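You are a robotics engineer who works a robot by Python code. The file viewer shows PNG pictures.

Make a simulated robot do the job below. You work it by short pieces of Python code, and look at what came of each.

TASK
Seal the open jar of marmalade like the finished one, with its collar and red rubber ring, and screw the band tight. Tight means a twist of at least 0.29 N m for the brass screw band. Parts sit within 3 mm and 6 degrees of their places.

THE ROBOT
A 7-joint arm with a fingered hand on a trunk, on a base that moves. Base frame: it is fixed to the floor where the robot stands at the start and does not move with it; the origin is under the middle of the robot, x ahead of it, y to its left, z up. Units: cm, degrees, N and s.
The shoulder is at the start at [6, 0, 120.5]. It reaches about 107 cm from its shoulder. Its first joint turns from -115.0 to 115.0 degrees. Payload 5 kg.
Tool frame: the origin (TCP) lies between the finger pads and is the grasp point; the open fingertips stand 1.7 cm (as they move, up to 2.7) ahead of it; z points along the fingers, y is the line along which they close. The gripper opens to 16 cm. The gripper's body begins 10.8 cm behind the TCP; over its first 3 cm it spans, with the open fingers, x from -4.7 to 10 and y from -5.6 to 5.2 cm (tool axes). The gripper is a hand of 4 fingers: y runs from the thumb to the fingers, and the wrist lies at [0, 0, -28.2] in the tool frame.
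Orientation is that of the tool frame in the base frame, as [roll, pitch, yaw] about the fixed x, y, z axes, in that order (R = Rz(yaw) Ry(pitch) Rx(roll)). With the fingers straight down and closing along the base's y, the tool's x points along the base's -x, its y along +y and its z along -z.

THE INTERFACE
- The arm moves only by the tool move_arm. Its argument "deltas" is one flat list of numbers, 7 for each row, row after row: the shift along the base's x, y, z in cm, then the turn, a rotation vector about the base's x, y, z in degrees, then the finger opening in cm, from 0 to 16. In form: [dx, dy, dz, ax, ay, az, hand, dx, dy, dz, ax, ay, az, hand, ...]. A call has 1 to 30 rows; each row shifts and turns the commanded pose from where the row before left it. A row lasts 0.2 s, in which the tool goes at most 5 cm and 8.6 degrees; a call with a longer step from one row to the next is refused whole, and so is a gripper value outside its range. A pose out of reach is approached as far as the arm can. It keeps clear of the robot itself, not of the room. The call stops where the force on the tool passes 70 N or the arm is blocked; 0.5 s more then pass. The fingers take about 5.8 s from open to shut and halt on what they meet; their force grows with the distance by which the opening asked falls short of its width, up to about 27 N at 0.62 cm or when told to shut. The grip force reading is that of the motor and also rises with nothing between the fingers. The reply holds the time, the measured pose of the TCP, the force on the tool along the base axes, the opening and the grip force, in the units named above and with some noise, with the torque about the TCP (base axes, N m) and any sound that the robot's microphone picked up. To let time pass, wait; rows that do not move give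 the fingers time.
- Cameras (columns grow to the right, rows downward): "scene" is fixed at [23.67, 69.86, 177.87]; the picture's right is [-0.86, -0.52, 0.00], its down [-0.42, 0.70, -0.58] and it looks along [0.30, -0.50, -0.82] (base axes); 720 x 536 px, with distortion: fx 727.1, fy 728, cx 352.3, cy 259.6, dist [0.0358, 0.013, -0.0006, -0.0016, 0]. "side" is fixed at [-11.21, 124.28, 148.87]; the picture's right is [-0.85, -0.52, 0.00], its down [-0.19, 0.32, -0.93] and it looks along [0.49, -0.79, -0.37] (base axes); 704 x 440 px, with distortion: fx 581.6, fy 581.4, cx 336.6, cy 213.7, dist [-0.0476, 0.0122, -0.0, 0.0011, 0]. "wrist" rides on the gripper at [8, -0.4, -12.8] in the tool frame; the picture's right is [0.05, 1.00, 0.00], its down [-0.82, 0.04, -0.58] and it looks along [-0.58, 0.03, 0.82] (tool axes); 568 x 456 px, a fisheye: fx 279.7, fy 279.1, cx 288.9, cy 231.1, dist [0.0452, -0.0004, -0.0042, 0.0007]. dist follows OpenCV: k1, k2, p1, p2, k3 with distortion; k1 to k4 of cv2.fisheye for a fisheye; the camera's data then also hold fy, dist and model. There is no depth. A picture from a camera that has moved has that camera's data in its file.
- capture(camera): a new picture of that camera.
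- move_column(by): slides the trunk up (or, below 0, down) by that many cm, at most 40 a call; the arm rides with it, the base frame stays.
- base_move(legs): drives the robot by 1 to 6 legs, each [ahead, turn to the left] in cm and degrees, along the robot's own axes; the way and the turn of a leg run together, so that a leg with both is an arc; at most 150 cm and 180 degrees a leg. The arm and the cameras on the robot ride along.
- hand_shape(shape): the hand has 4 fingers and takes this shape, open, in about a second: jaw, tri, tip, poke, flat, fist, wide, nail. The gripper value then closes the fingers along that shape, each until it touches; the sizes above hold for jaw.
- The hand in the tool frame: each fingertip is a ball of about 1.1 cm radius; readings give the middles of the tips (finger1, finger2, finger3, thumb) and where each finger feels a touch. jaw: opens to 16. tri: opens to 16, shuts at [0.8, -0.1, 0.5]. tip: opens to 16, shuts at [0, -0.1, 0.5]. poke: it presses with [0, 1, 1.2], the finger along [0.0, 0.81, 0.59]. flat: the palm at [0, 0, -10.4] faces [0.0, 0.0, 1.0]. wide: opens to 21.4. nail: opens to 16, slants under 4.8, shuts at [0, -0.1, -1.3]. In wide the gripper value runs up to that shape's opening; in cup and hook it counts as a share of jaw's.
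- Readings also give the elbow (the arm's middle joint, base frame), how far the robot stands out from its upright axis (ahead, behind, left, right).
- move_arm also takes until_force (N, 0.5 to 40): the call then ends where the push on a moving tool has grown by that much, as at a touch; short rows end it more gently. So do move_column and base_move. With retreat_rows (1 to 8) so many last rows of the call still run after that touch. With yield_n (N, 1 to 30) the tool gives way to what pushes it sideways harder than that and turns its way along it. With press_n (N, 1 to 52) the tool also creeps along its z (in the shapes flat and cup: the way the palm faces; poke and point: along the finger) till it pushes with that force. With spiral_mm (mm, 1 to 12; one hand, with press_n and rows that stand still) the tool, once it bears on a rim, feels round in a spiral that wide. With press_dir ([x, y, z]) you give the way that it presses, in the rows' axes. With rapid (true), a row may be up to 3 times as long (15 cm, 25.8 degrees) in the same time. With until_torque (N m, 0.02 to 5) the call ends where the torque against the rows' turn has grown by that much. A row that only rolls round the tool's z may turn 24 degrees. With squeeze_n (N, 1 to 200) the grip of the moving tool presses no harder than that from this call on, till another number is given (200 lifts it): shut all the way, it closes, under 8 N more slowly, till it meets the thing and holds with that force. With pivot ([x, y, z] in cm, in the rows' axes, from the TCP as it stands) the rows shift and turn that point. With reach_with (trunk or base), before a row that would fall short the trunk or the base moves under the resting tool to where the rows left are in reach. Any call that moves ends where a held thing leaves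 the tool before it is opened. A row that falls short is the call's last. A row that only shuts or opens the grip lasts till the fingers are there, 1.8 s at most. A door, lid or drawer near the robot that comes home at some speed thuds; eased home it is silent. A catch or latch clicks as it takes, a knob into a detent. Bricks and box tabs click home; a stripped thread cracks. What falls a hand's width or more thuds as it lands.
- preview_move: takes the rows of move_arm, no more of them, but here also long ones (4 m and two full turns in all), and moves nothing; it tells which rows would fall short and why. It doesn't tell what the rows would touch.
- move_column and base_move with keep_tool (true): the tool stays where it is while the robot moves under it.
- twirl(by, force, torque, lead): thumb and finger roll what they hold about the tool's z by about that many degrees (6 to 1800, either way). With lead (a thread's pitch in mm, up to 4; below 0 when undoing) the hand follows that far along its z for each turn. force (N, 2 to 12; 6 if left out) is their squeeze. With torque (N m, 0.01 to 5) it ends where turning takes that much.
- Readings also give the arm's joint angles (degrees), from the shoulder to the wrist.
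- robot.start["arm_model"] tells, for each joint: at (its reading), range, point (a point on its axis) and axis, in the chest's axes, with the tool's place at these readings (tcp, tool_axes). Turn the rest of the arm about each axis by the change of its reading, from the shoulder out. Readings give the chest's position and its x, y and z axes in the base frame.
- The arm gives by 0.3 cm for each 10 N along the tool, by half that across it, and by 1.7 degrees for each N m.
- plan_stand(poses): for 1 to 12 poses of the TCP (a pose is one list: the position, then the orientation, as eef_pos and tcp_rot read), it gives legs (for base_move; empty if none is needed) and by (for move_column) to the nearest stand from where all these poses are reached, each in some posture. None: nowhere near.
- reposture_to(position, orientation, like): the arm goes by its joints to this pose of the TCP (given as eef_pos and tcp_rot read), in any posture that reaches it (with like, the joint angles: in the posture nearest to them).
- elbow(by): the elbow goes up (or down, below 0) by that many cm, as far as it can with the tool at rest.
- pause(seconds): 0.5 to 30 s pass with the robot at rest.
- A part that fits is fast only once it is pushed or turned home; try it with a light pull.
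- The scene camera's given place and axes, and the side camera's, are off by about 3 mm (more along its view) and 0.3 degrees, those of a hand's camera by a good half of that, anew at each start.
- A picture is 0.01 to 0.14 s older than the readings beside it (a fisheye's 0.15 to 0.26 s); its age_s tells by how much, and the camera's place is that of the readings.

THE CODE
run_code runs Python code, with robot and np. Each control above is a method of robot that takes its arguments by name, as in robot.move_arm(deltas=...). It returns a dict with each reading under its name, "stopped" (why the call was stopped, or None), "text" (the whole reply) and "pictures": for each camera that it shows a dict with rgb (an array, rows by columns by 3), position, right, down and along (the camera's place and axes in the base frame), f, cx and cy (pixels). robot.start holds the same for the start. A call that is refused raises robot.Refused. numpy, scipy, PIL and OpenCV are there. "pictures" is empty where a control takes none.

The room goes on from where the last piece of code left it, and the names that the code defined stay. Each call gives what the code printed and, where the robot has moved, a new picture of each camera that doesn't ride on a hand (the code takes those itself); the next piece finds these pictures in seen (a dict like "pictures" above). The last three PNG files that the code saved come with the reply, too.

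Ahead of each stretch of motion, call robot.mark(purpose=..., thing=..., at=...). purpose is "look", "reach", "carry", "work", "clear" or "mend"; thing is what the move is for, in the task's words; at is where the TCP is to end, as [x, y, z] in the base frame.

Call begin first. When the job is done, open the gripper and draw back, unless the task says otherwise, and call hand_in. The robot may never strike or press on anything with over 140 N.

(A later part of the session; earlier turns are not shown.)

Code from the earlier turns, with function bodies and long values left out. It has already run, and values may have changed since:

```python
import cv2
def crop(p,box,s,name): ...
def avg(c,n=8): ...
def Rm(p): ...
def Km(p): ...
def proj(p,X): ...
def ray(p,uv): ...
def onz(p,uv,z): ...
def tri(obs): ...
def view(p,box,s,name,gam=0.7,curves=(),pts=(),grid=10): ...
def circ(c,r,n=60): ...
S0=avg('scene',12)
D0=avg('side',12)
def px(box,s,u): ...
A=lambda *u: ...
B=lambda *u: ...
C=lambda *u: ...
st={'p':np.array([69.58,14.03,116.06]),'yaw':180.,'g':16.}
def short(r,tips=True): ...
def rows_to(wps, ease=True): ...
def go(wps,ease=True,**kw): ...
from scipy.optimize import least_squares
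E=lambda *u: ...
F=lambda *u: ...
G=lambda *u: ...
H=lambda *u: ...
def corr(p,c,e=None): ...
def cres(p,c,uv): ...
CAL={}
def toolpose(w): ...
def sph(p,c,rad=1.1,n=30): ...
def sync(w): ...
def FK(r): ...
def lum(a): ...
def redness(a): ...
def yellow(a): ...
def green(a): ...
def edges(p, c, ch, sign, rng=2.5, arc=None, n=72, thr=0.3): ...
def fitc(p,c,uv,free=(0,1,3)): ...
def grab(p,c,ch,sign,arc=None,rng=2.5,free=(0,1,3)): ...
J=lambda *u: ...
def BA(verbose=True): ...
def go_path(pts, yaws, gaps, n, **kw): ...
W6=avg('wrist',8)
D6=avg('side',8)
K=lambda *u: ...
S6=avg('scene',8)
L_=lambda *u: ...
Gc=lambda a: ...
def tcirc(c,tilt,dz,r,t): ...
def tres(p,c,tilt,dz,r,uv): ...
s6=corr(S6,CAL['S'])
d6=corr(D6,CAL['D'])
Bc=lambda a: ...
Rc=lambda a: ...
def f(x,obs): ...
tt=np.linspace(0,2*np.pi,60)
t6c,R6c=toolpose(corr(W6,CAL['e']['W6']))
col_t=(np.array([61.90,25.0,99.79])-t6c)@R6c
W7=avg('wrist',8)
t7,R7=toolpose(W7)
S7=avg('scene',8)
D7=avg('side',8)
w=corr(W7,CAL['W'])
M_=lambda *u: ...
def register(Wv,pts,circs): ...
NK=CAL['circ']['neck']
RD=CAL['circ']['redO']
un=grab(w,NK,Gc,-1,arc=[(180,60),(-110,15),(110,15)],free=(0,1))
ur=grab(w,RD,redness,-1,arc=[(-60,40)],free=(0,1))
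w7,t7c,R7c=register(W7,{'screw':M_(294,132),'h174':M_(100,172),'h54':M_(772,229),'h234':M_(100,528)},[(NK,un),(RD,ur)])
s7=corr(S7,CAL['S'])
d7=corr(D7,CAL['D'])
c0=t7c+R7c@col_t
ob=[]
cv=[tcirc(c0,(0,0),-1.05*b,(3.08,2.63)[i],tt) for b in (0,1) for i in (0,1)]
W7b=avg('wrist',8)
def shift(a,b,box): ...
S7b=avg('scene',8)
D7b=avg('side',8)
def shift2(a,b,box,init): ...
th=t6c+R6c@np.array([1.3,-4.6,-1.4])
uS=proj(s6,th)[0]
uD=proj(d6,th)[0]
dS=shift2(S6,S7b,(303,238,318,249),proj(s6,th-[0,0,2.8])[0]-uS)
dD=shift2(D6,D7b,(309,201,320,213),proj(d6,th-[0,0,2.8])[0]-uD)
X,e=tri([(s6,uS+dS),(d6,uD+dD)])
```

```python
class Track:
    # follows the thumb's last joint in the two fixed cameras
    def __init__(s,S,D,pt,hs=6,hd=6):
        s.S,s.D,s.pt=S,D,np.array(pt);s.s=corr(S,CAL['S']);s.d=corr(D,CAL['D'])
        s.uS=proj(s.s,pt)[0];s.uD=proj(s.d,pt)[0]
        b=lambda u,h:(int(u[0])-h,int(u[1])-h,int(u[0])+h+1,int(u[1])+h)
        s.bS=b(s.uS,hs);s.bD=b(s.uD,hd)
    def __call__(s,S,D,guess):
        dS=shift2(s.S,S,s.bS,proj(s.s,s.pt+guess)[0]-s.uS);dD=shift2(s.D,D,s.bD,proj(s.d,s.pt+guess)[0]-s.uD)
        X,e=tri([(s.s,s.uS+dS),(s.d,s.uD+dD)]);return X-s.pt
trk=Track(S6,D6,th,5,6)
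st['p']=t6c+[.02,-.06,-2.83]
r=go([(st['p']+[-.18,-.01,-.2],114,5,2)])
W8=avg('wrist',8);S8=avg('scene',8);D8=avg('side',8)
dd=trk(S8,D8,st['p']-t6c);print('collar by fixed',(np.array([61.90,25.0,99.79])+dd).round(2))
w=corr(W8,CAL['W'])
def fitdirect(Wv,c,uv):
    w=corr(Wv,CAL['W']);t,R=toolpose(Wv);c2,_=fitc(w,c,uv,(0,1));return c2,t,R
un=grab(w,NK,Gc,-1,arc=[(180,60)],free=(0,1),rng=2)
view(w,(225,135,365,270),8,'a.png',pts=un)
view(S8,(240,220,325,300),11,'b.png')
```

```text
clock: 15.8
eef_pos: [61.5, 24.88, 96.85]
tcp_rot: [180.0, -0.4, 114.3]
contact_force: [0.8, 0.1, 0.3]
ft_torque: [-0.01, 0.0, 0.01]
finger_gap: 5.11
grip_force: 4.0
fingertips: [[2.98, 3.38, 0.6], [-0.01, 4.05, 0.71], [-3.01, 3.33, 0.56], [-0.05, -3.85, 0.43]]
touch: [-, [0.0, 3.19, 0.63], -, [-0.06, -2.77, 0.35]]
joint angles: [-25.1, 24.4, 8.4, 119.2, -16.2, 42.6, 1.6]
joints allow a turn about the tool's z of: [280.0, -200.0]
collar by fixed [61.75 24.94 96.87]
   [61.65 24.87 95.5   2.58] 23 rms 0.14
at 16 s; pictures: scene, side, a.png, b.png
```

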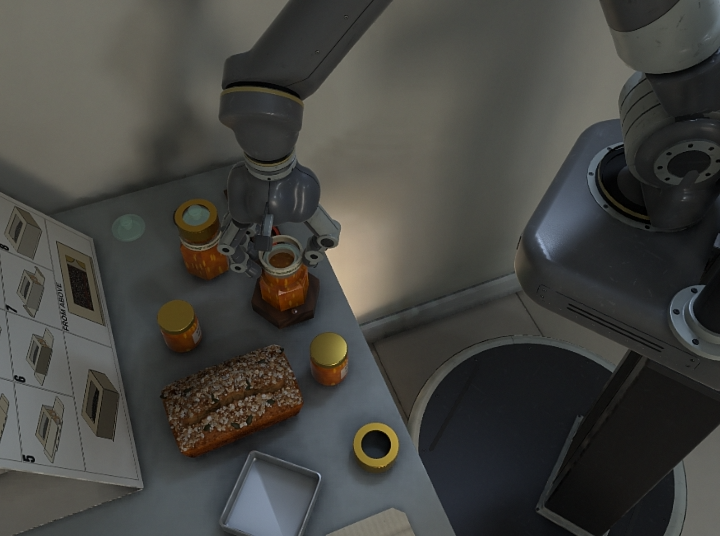

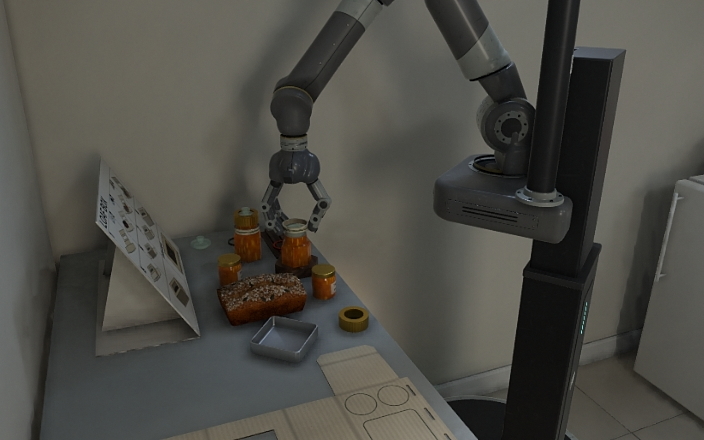

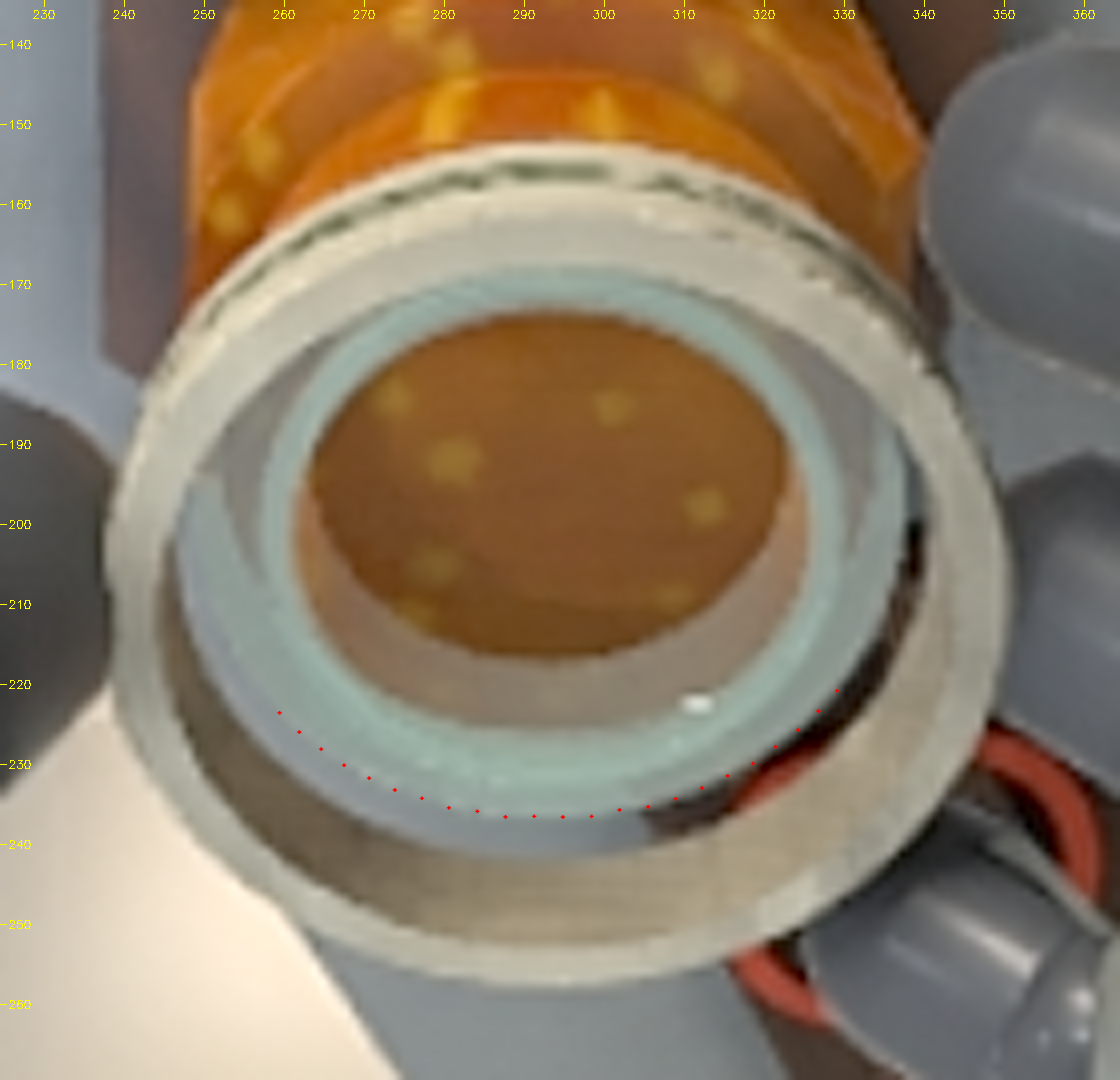

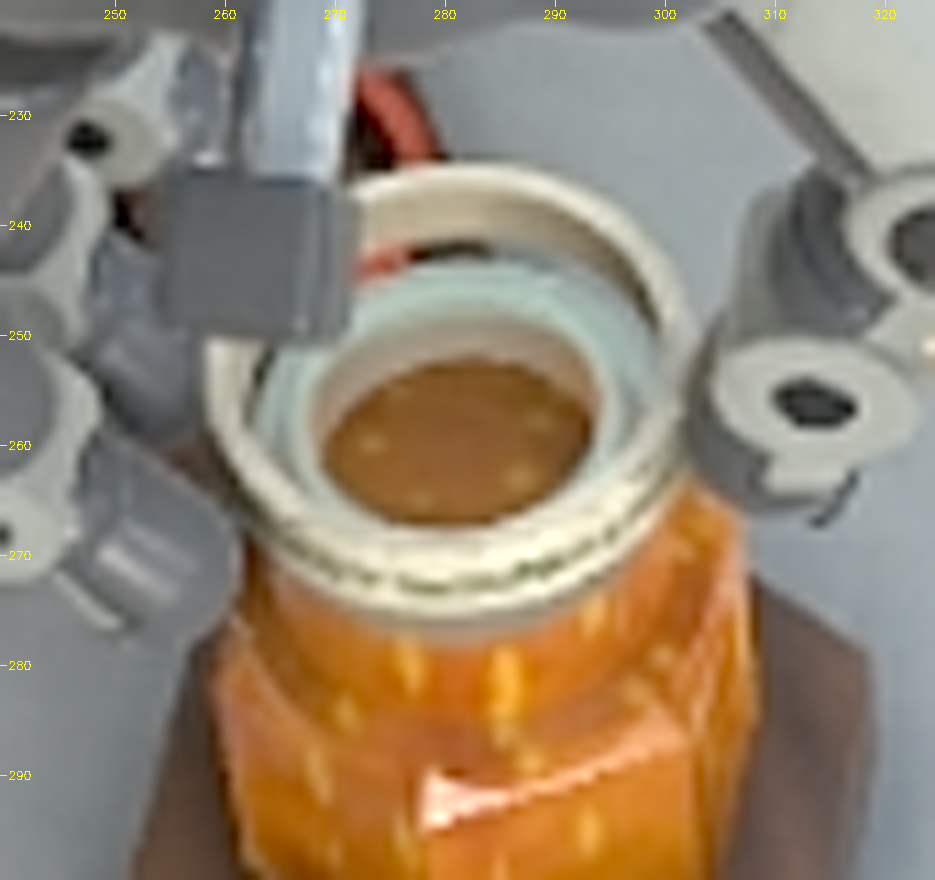

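```python
p_=st['p'].copy()
r=go([(p_+[0,0,-.8],114,5,4),(p_+[0,0,-2.8],114,5,5),(p_+[0,0,-3.4],114,5,4)],ease=False,until_force=3)
W9=avg('wrist',8);S9=avg('scene',8);D9=avg('side',8)
dd=trk(S9,D9,np.array(r['eef_pos'])-t6c);print('collar by fixed',(np.array([61.90,25.0,99.79])+dd).round(2))
view(W9,(215,115,375,290),6,'a.png')
view(S9,(240,230,325,310),11,'b.png')
view(D9,(225,200,325,270),11,'c.png')
```

```text
clock: 18.8
eef_pos: [61.47, 25.05, 93.48]
tcp_rot: [179.9, -0.4, 114.3]
contact_force: [1.7, 0.1, 1.6]
ft_torque: [0.08, -0.07, 0.0]
finger_gap: 5.11
grip_force: 5.5
fingertips: [[2.98, 3.38, 0.6], [0.03, 4.13, 0.76], [-3.01, 3.33, 0.56], [-0.05, -3.85, 0.43]]
touch: [-, [0.0, 3.14, 0.77], -, [-0.13, -2.79, 0.36]]
joint angles: [-25.9, 28.3, 7.8, 119.6, -15.8, 37.4, 4.1]
joints allow a turn about the tool's z of: [270.0, -210.0]
collar by fixed [61.64 25.06 93.52]
at 19 s; pictures: scene, side, a.png, b.png, c.png
```

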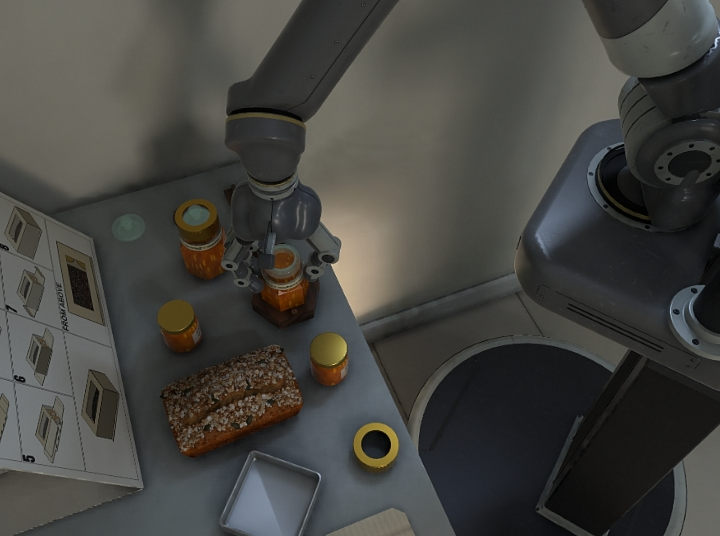

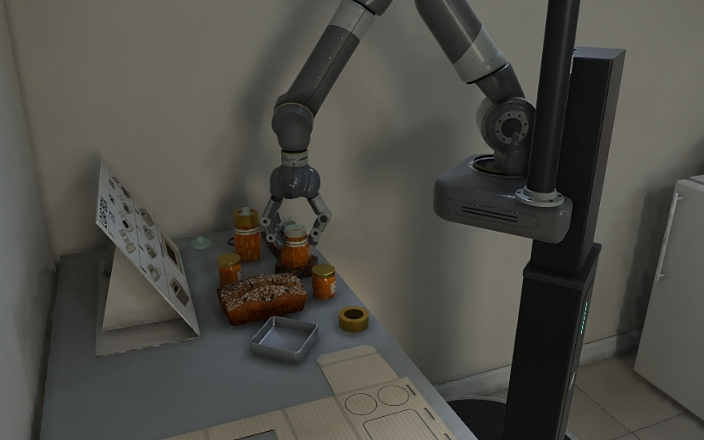

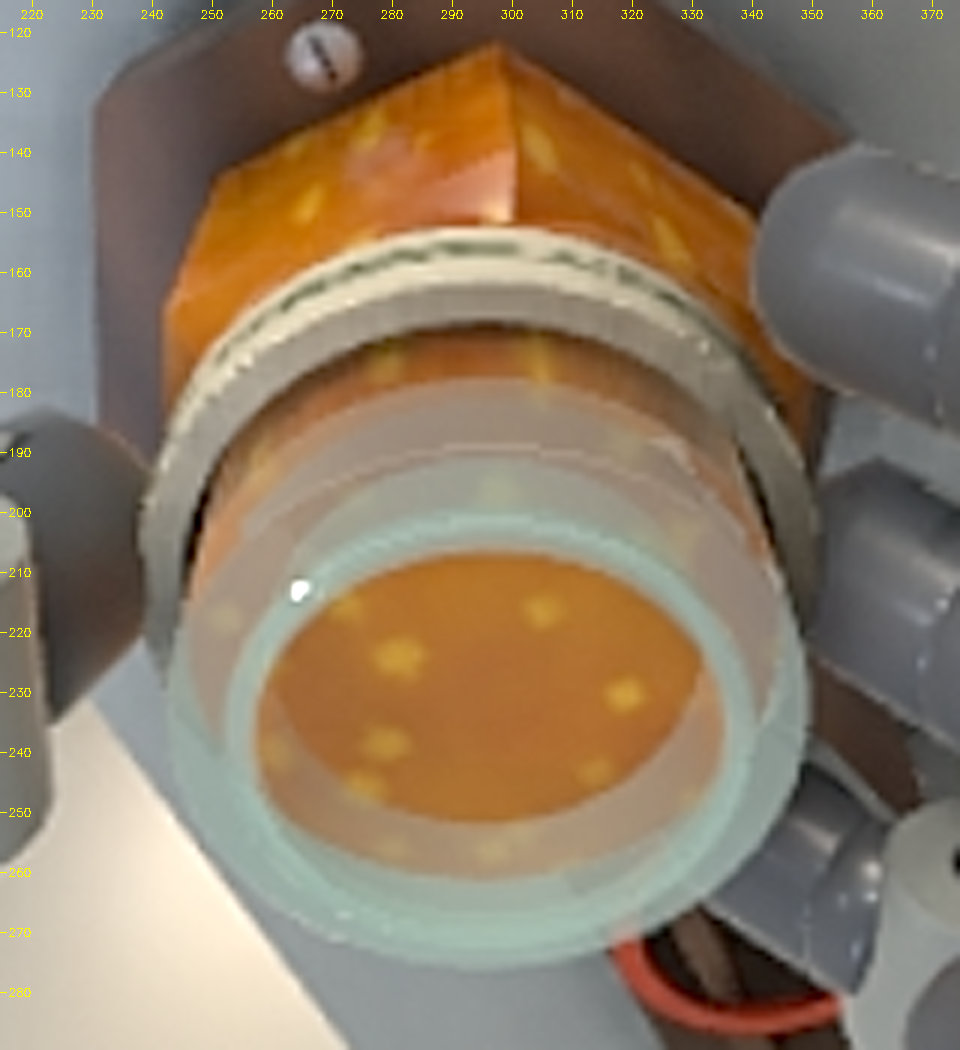

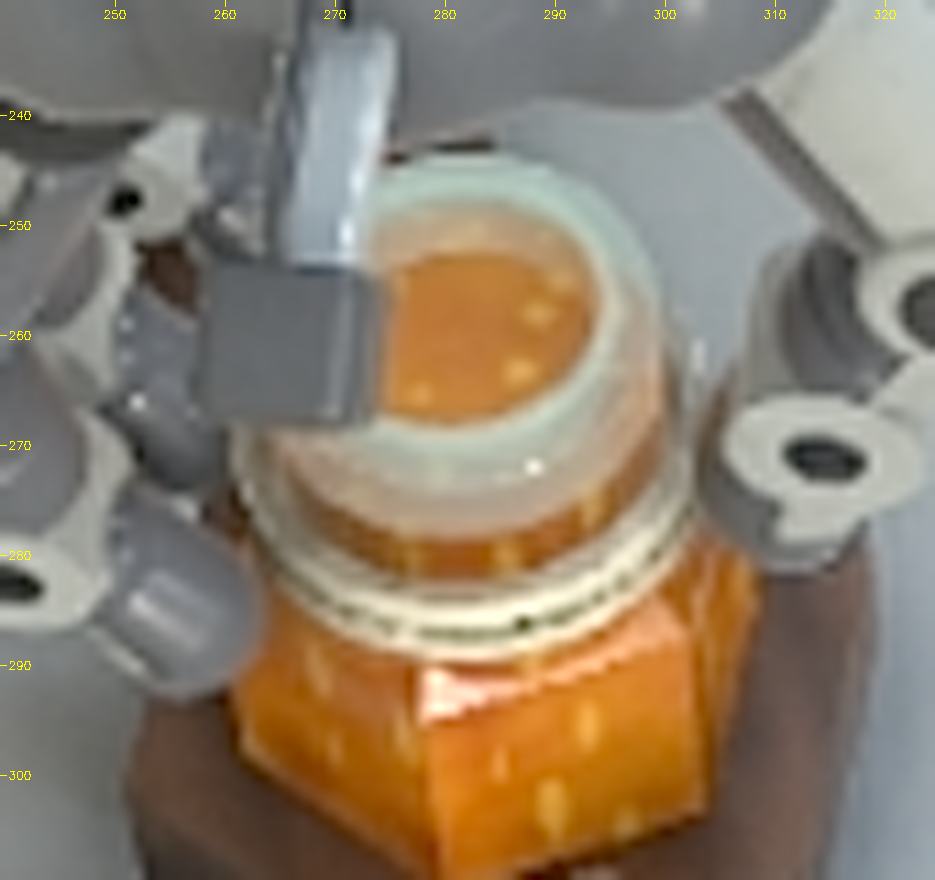

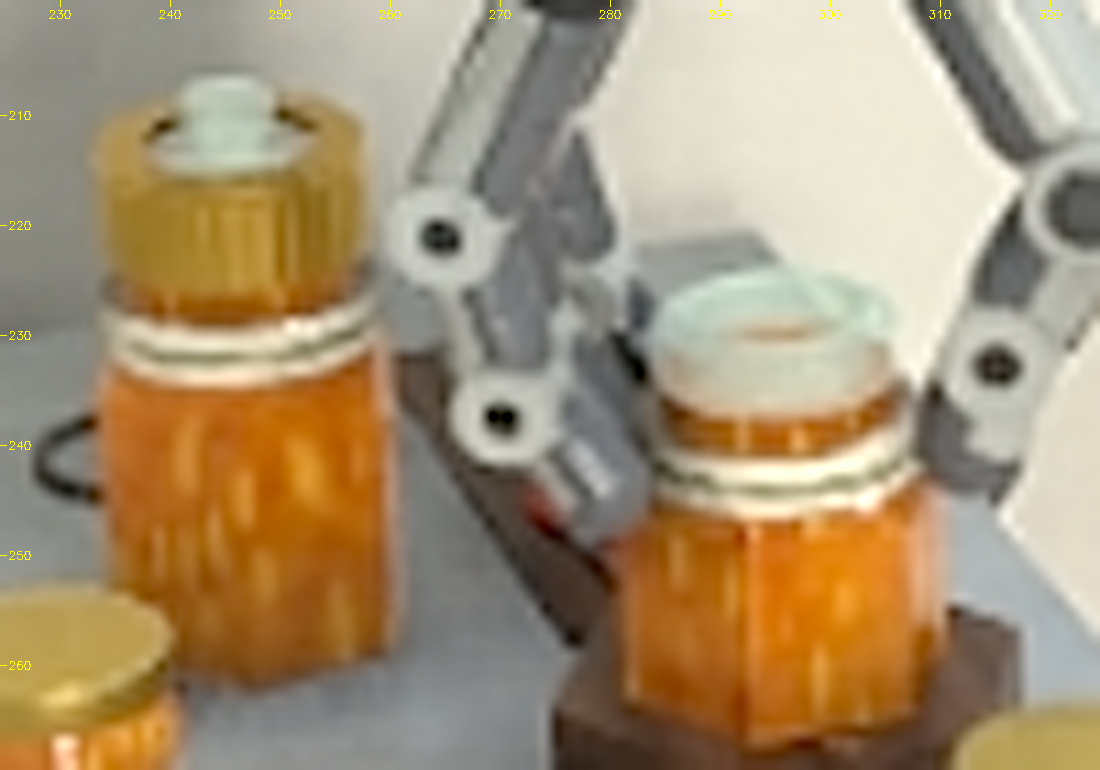

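```python
robot.mark(purpose='clear',thing='collar',at=[61.6,24.9,101.5])
p_=st['p'].copy()
r=go([(p_,114,7.4,1),(p_+[0,0,8.1],114,9,6)])
S10=avg('scene',8);D10=avg('side',8);W10=avg('wrist',8)
s=corr(S10,CAL['S']);d=corr(D10,CAL['D'])
FJ=CAL['circ']['finO']
cv=[circ([*NK[:2],92.45],3.08),circ([*FJ[:2],92.45],3.08)]
view(d,(225,200,325,270),11,'a.png',curves=cv)
view(s,(165,190,330,320),7,'b.png',curves=cv)
view(W10,(200,80,400,260),5.5,'c.png')
print('fin hex',[np.degrees(np.arctan2(*(onz(CAL['cams']['W2'],G(*u),85.0)[0,:2]-FJ[:2])[::-1])).round() for u in [(78,345),(132,130)]])
rows,_,_,_=rows_to([([70.77,18.11,100],283,6.8,22)])
print(robot.preview_move(deltas=[float(x) for x in np.r_[rows.ravel(),0,0,-12.7,0,0,0,6.8]])['text'])
```

```text
clock: 21.4
eef_pos: [61.44, 24.91, 101.51]
tcp_rot: [179.9, -0.4, 114.3]
contact_force: [0.3, 0.2, 0.3]
ft_torque: [0.0, -0.01, -0.03]
finger_gap: 8.85
grip_force: 0.1
fingertips: [[2.96, 5.41, 0.54], [0.05, 5.46, 0.57], [-2.96, 5.5, 0.61], [0.03, -5.73, 0.32]]
joint angles: [-24.6, 19.3, 9.1, 118.1, -16.9, 49.8, -1.3]
joints allow a turn about the tool's z of: [290.0, -200.0]
fin hex [np.float64(-112.0), np.float64(-174.0)]
every row is in reach
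fingertips at the last pose, as now bent (base frame): [[66.0, 14.1, 86.8], [65.4, 17.0, 86.8], [64.7, 20.0, 86.8], [76.3, 19.6, 87.0]]
at 21 s; pictures: scene, side, a.png, b.png, c.png
```

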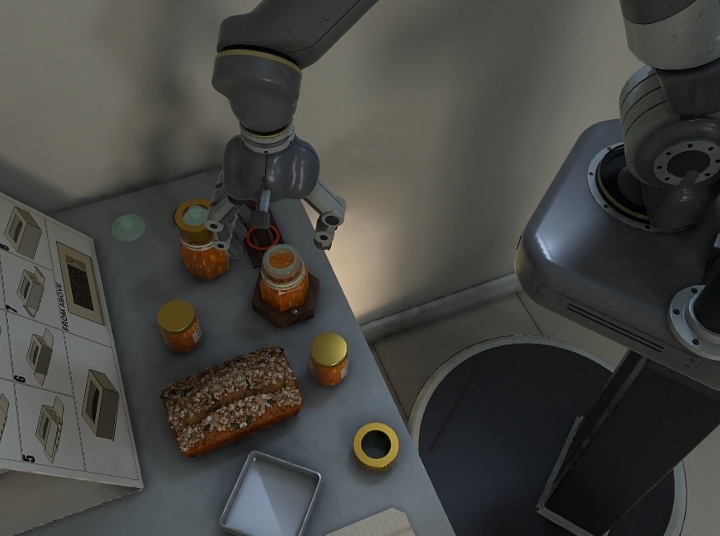

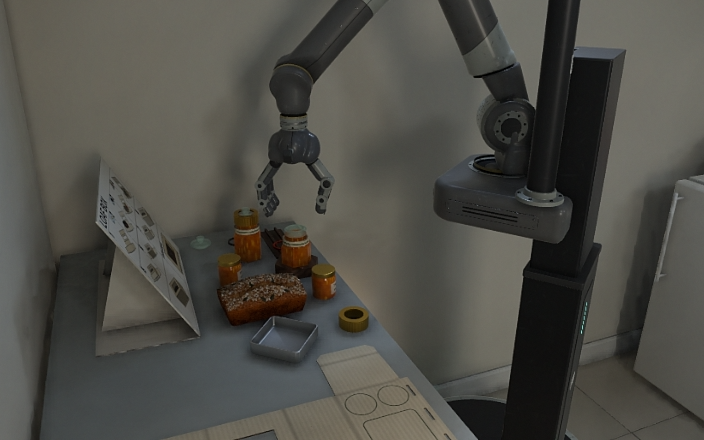

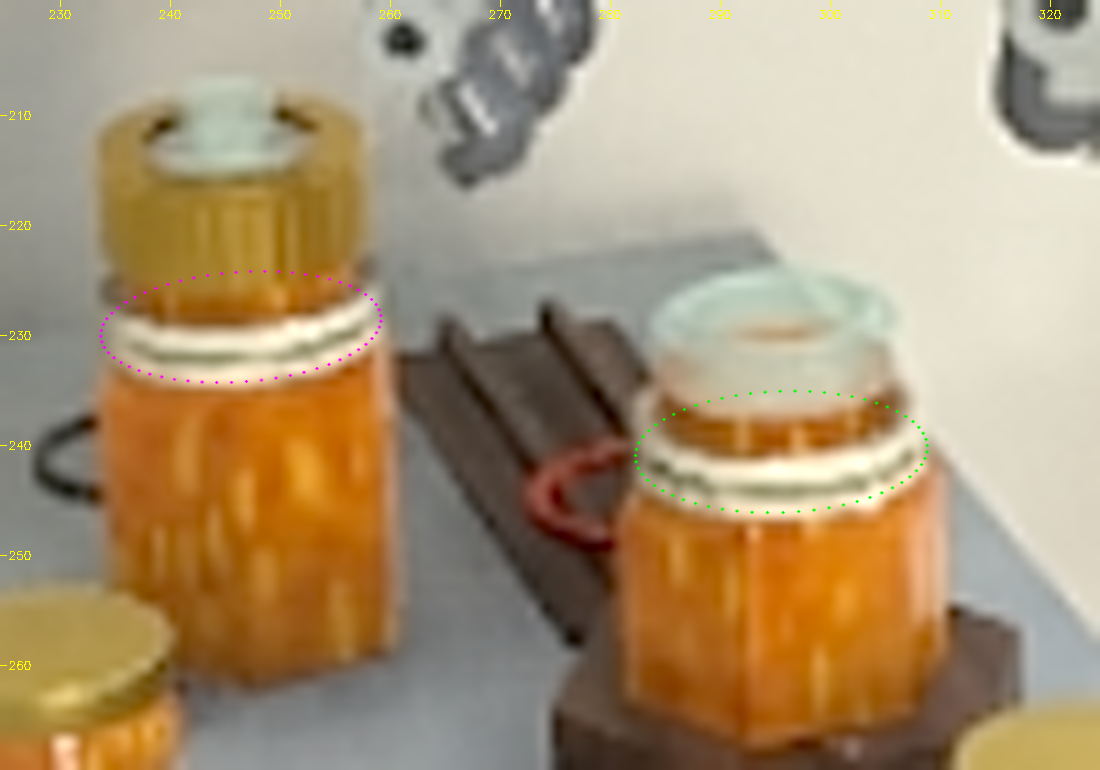

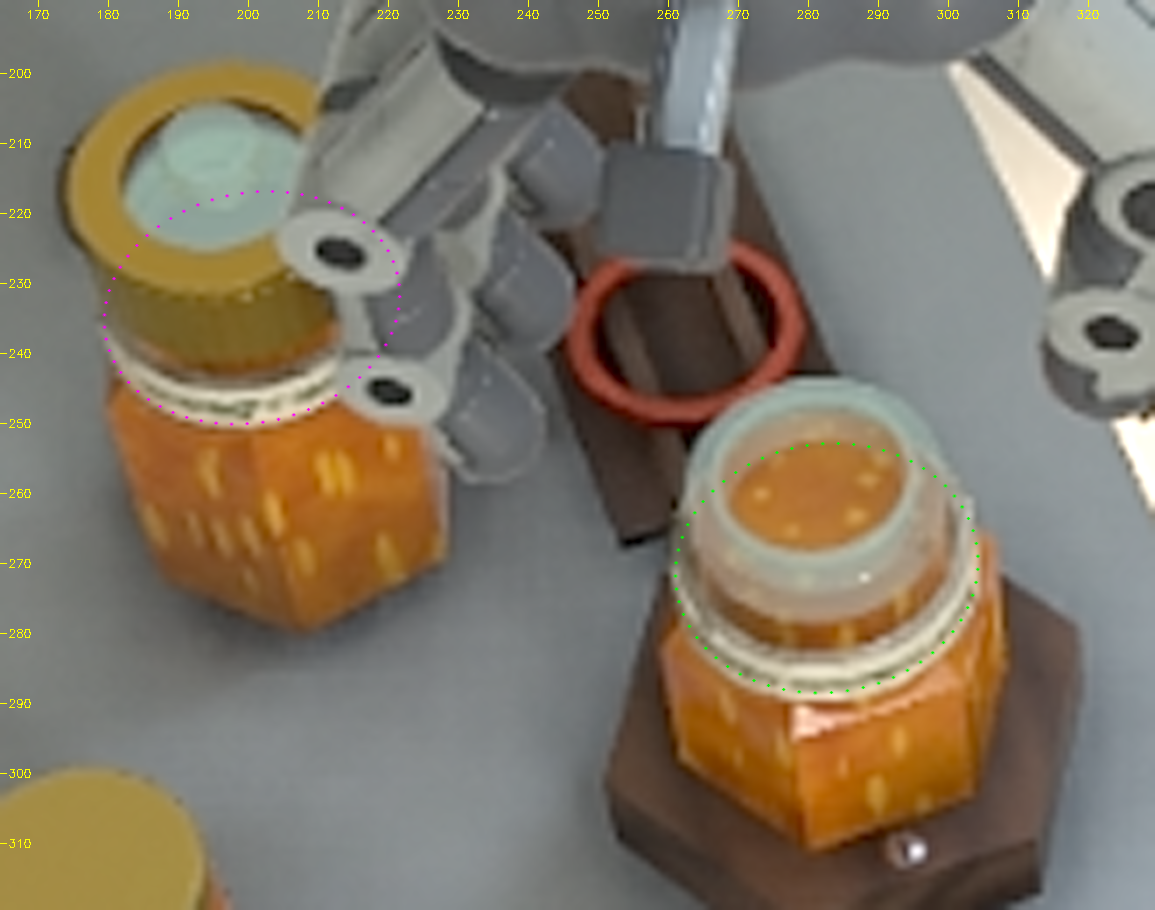

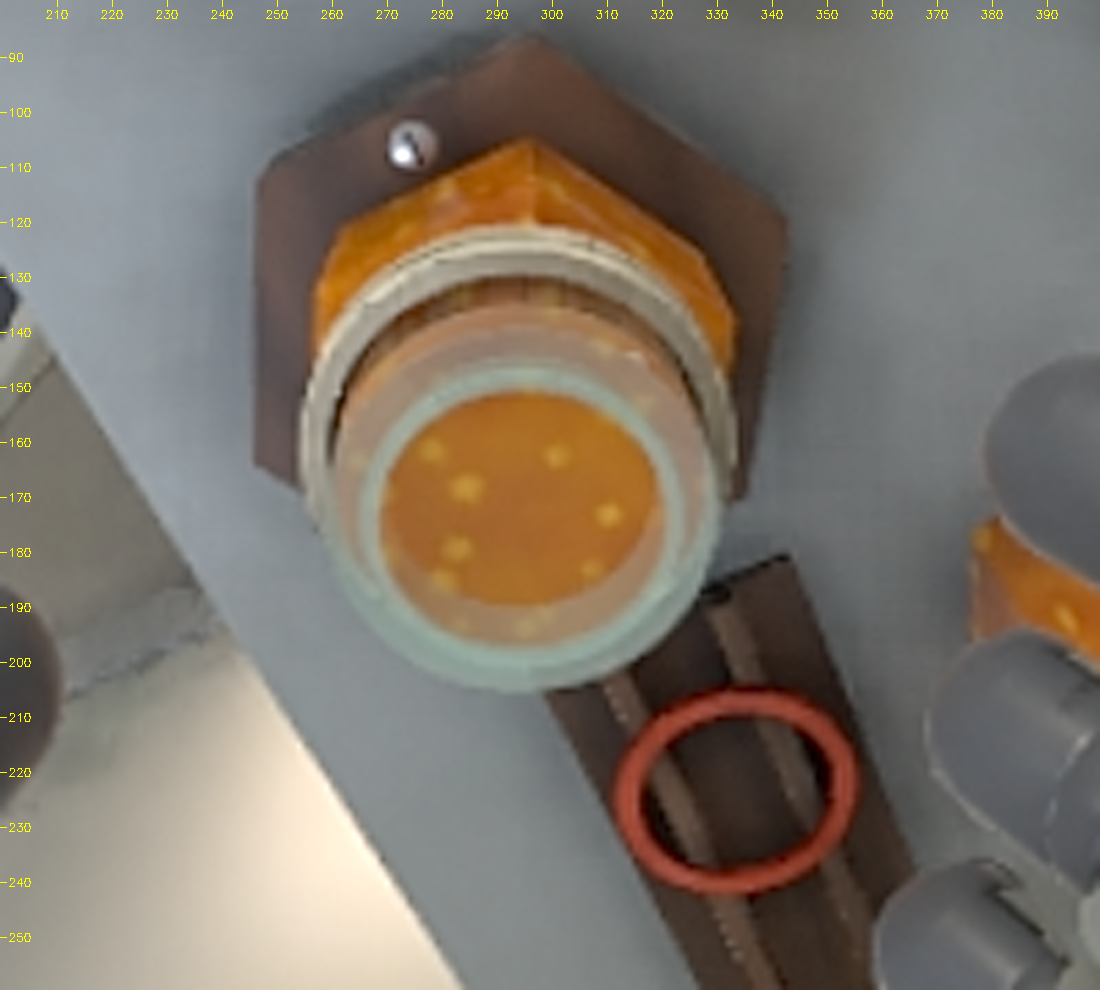

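```python
robot.mark(purpose='reach',thing='red rubber ring',at=[70.8,18.1,87.4])
r=robot.hand_shape(shape='tip');short(r)
st['p']=np.array([61.48,24.92,101.5]);st['g']=16.
rows,p,y,g=rows_to([([70.77,18.11,100.6],286,6.4,22)],ease=False)
wgt=np.r_[.45,.85,np.ones(18),.85,.45];rows[:,:6]*=(wgt/wgt.mean())[:,None]
r=robot.move_arm(deltas=[float(x) for x in rows.ravel()]);st.update(p=p,yaw=y,g=g);short(r)
W11=avg('wrist',8);t11,R11=toolpose(W11);print(t11)
w=corr(W11,CAL['W'])
view(w,(0,0,568,456),2.2,'a.png',grid=20,curves=[circ(RD,RD[3]),circ(NK,NK[3]),circ(FJ,FJ[3]),np.array([CAL['pts'][k] for k in ['rackA','rackB','rackC','rackD','h234']])])
```

```text
clock: 22.3
eef_pos: [61.46, 24.93, 101.46]
tcp_rot: [180.0, -0.4, 114.3]
contact_force: [0.0, 0.2, -0.4]
ft_torque: [-0.01, 0.0, 0.0]
finger_gap: 15.99
grip_force: 0.1
fingertips: [[2.99, 12.26, -1.17], [-0.01, 9.05, 0.65], [-3.03, 12.01, -1.09], [-0.05, -9.06, 0.5]]
joint angles: [-24.6, 19.4, 9.1, 118.0, -17.0, 49.8, -1.3]
clock: 27.2
eef_pos: [70.66, 18.12, 100.68]
tcp_rot: [179.9, -0.2, -73.9]
contact_force: [0.1, -0.3, 0.0]
ft_torque: [0.01, -0.01, 0.03]
finger_gap: 6.06
grip_force: 0.1
fingertips: [[2.99, 12.26, -1.17], [0.05, 3.84, 0.65], [-3.02, 12.07, -1.16], [0.02, -4.49, 0.45]]
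joint angles: [11.2, 31.9, 39.8, 108.3, -42.1, 58.0, -169.5]
joints allow a turn about the tool's z of: [360.0, -10.0]
[ 70.78581041  17.81973657 100.68356799]
at 27 s; pictures: scene, side, a.png
```

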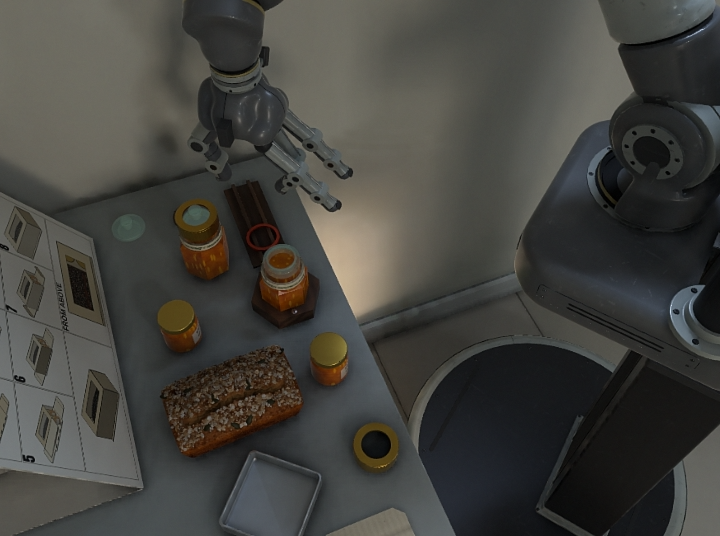

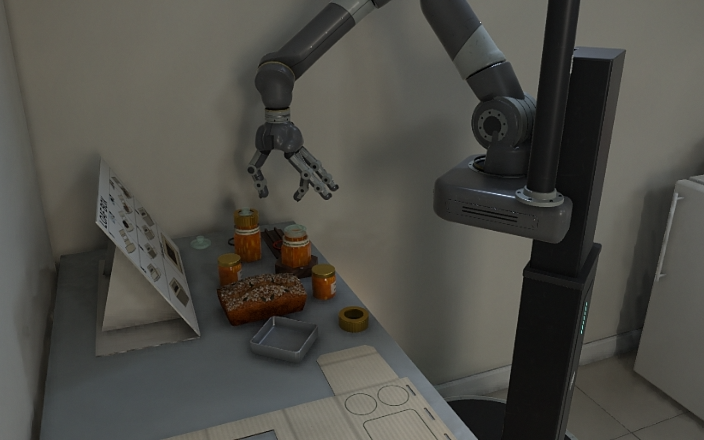

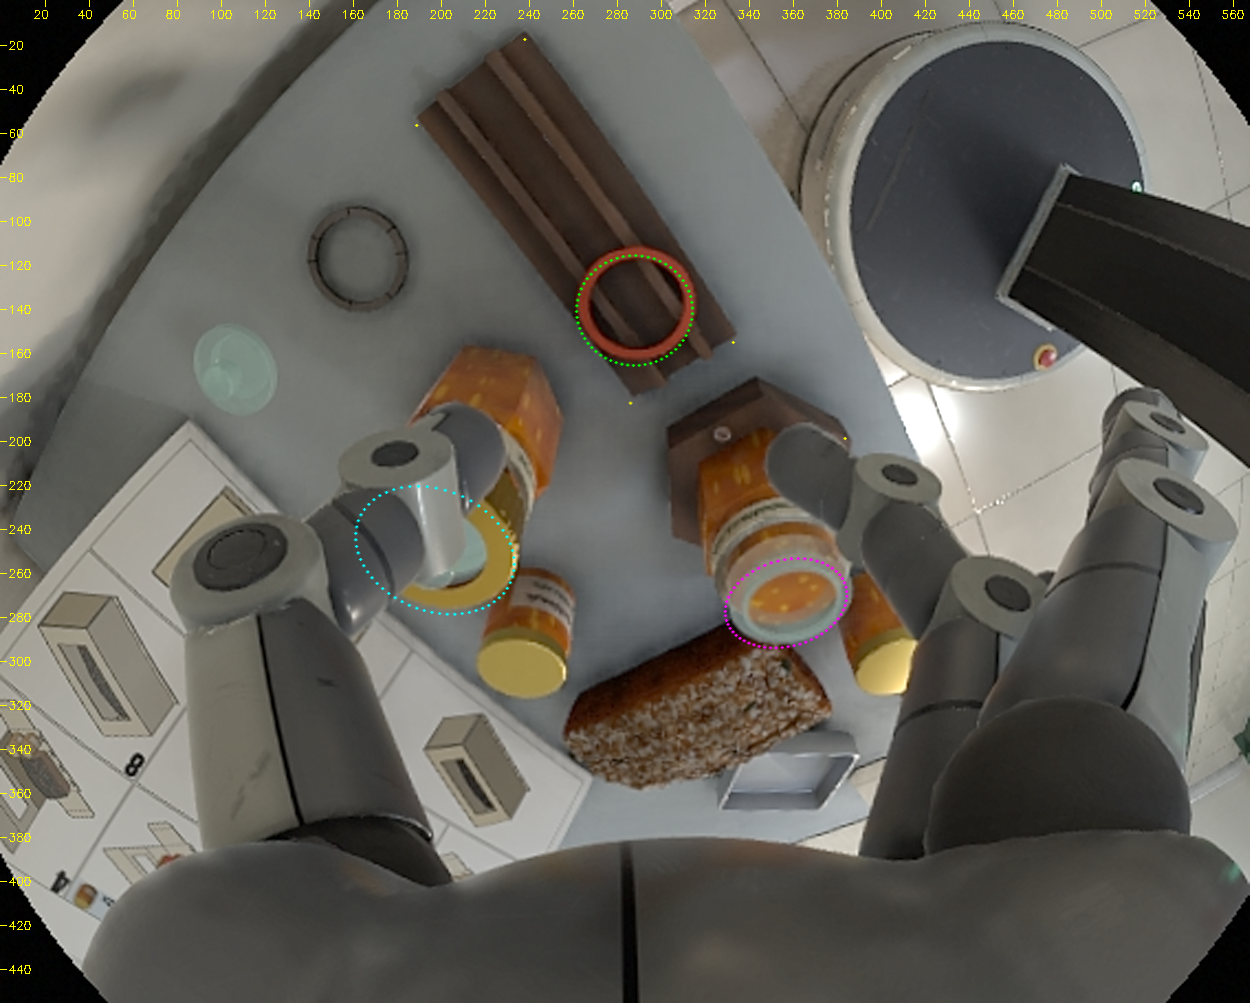

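```python
view(w,(175,5,345,190),6,'a.png',gam=.6)
view(w,(70,135,150,210),12,'b.png',gam=1)
view(w,(295,165,400,305),8,'c.png',gam=.7)
```

```text
at 27 s; pictures: a.png, b.png, c.png
```

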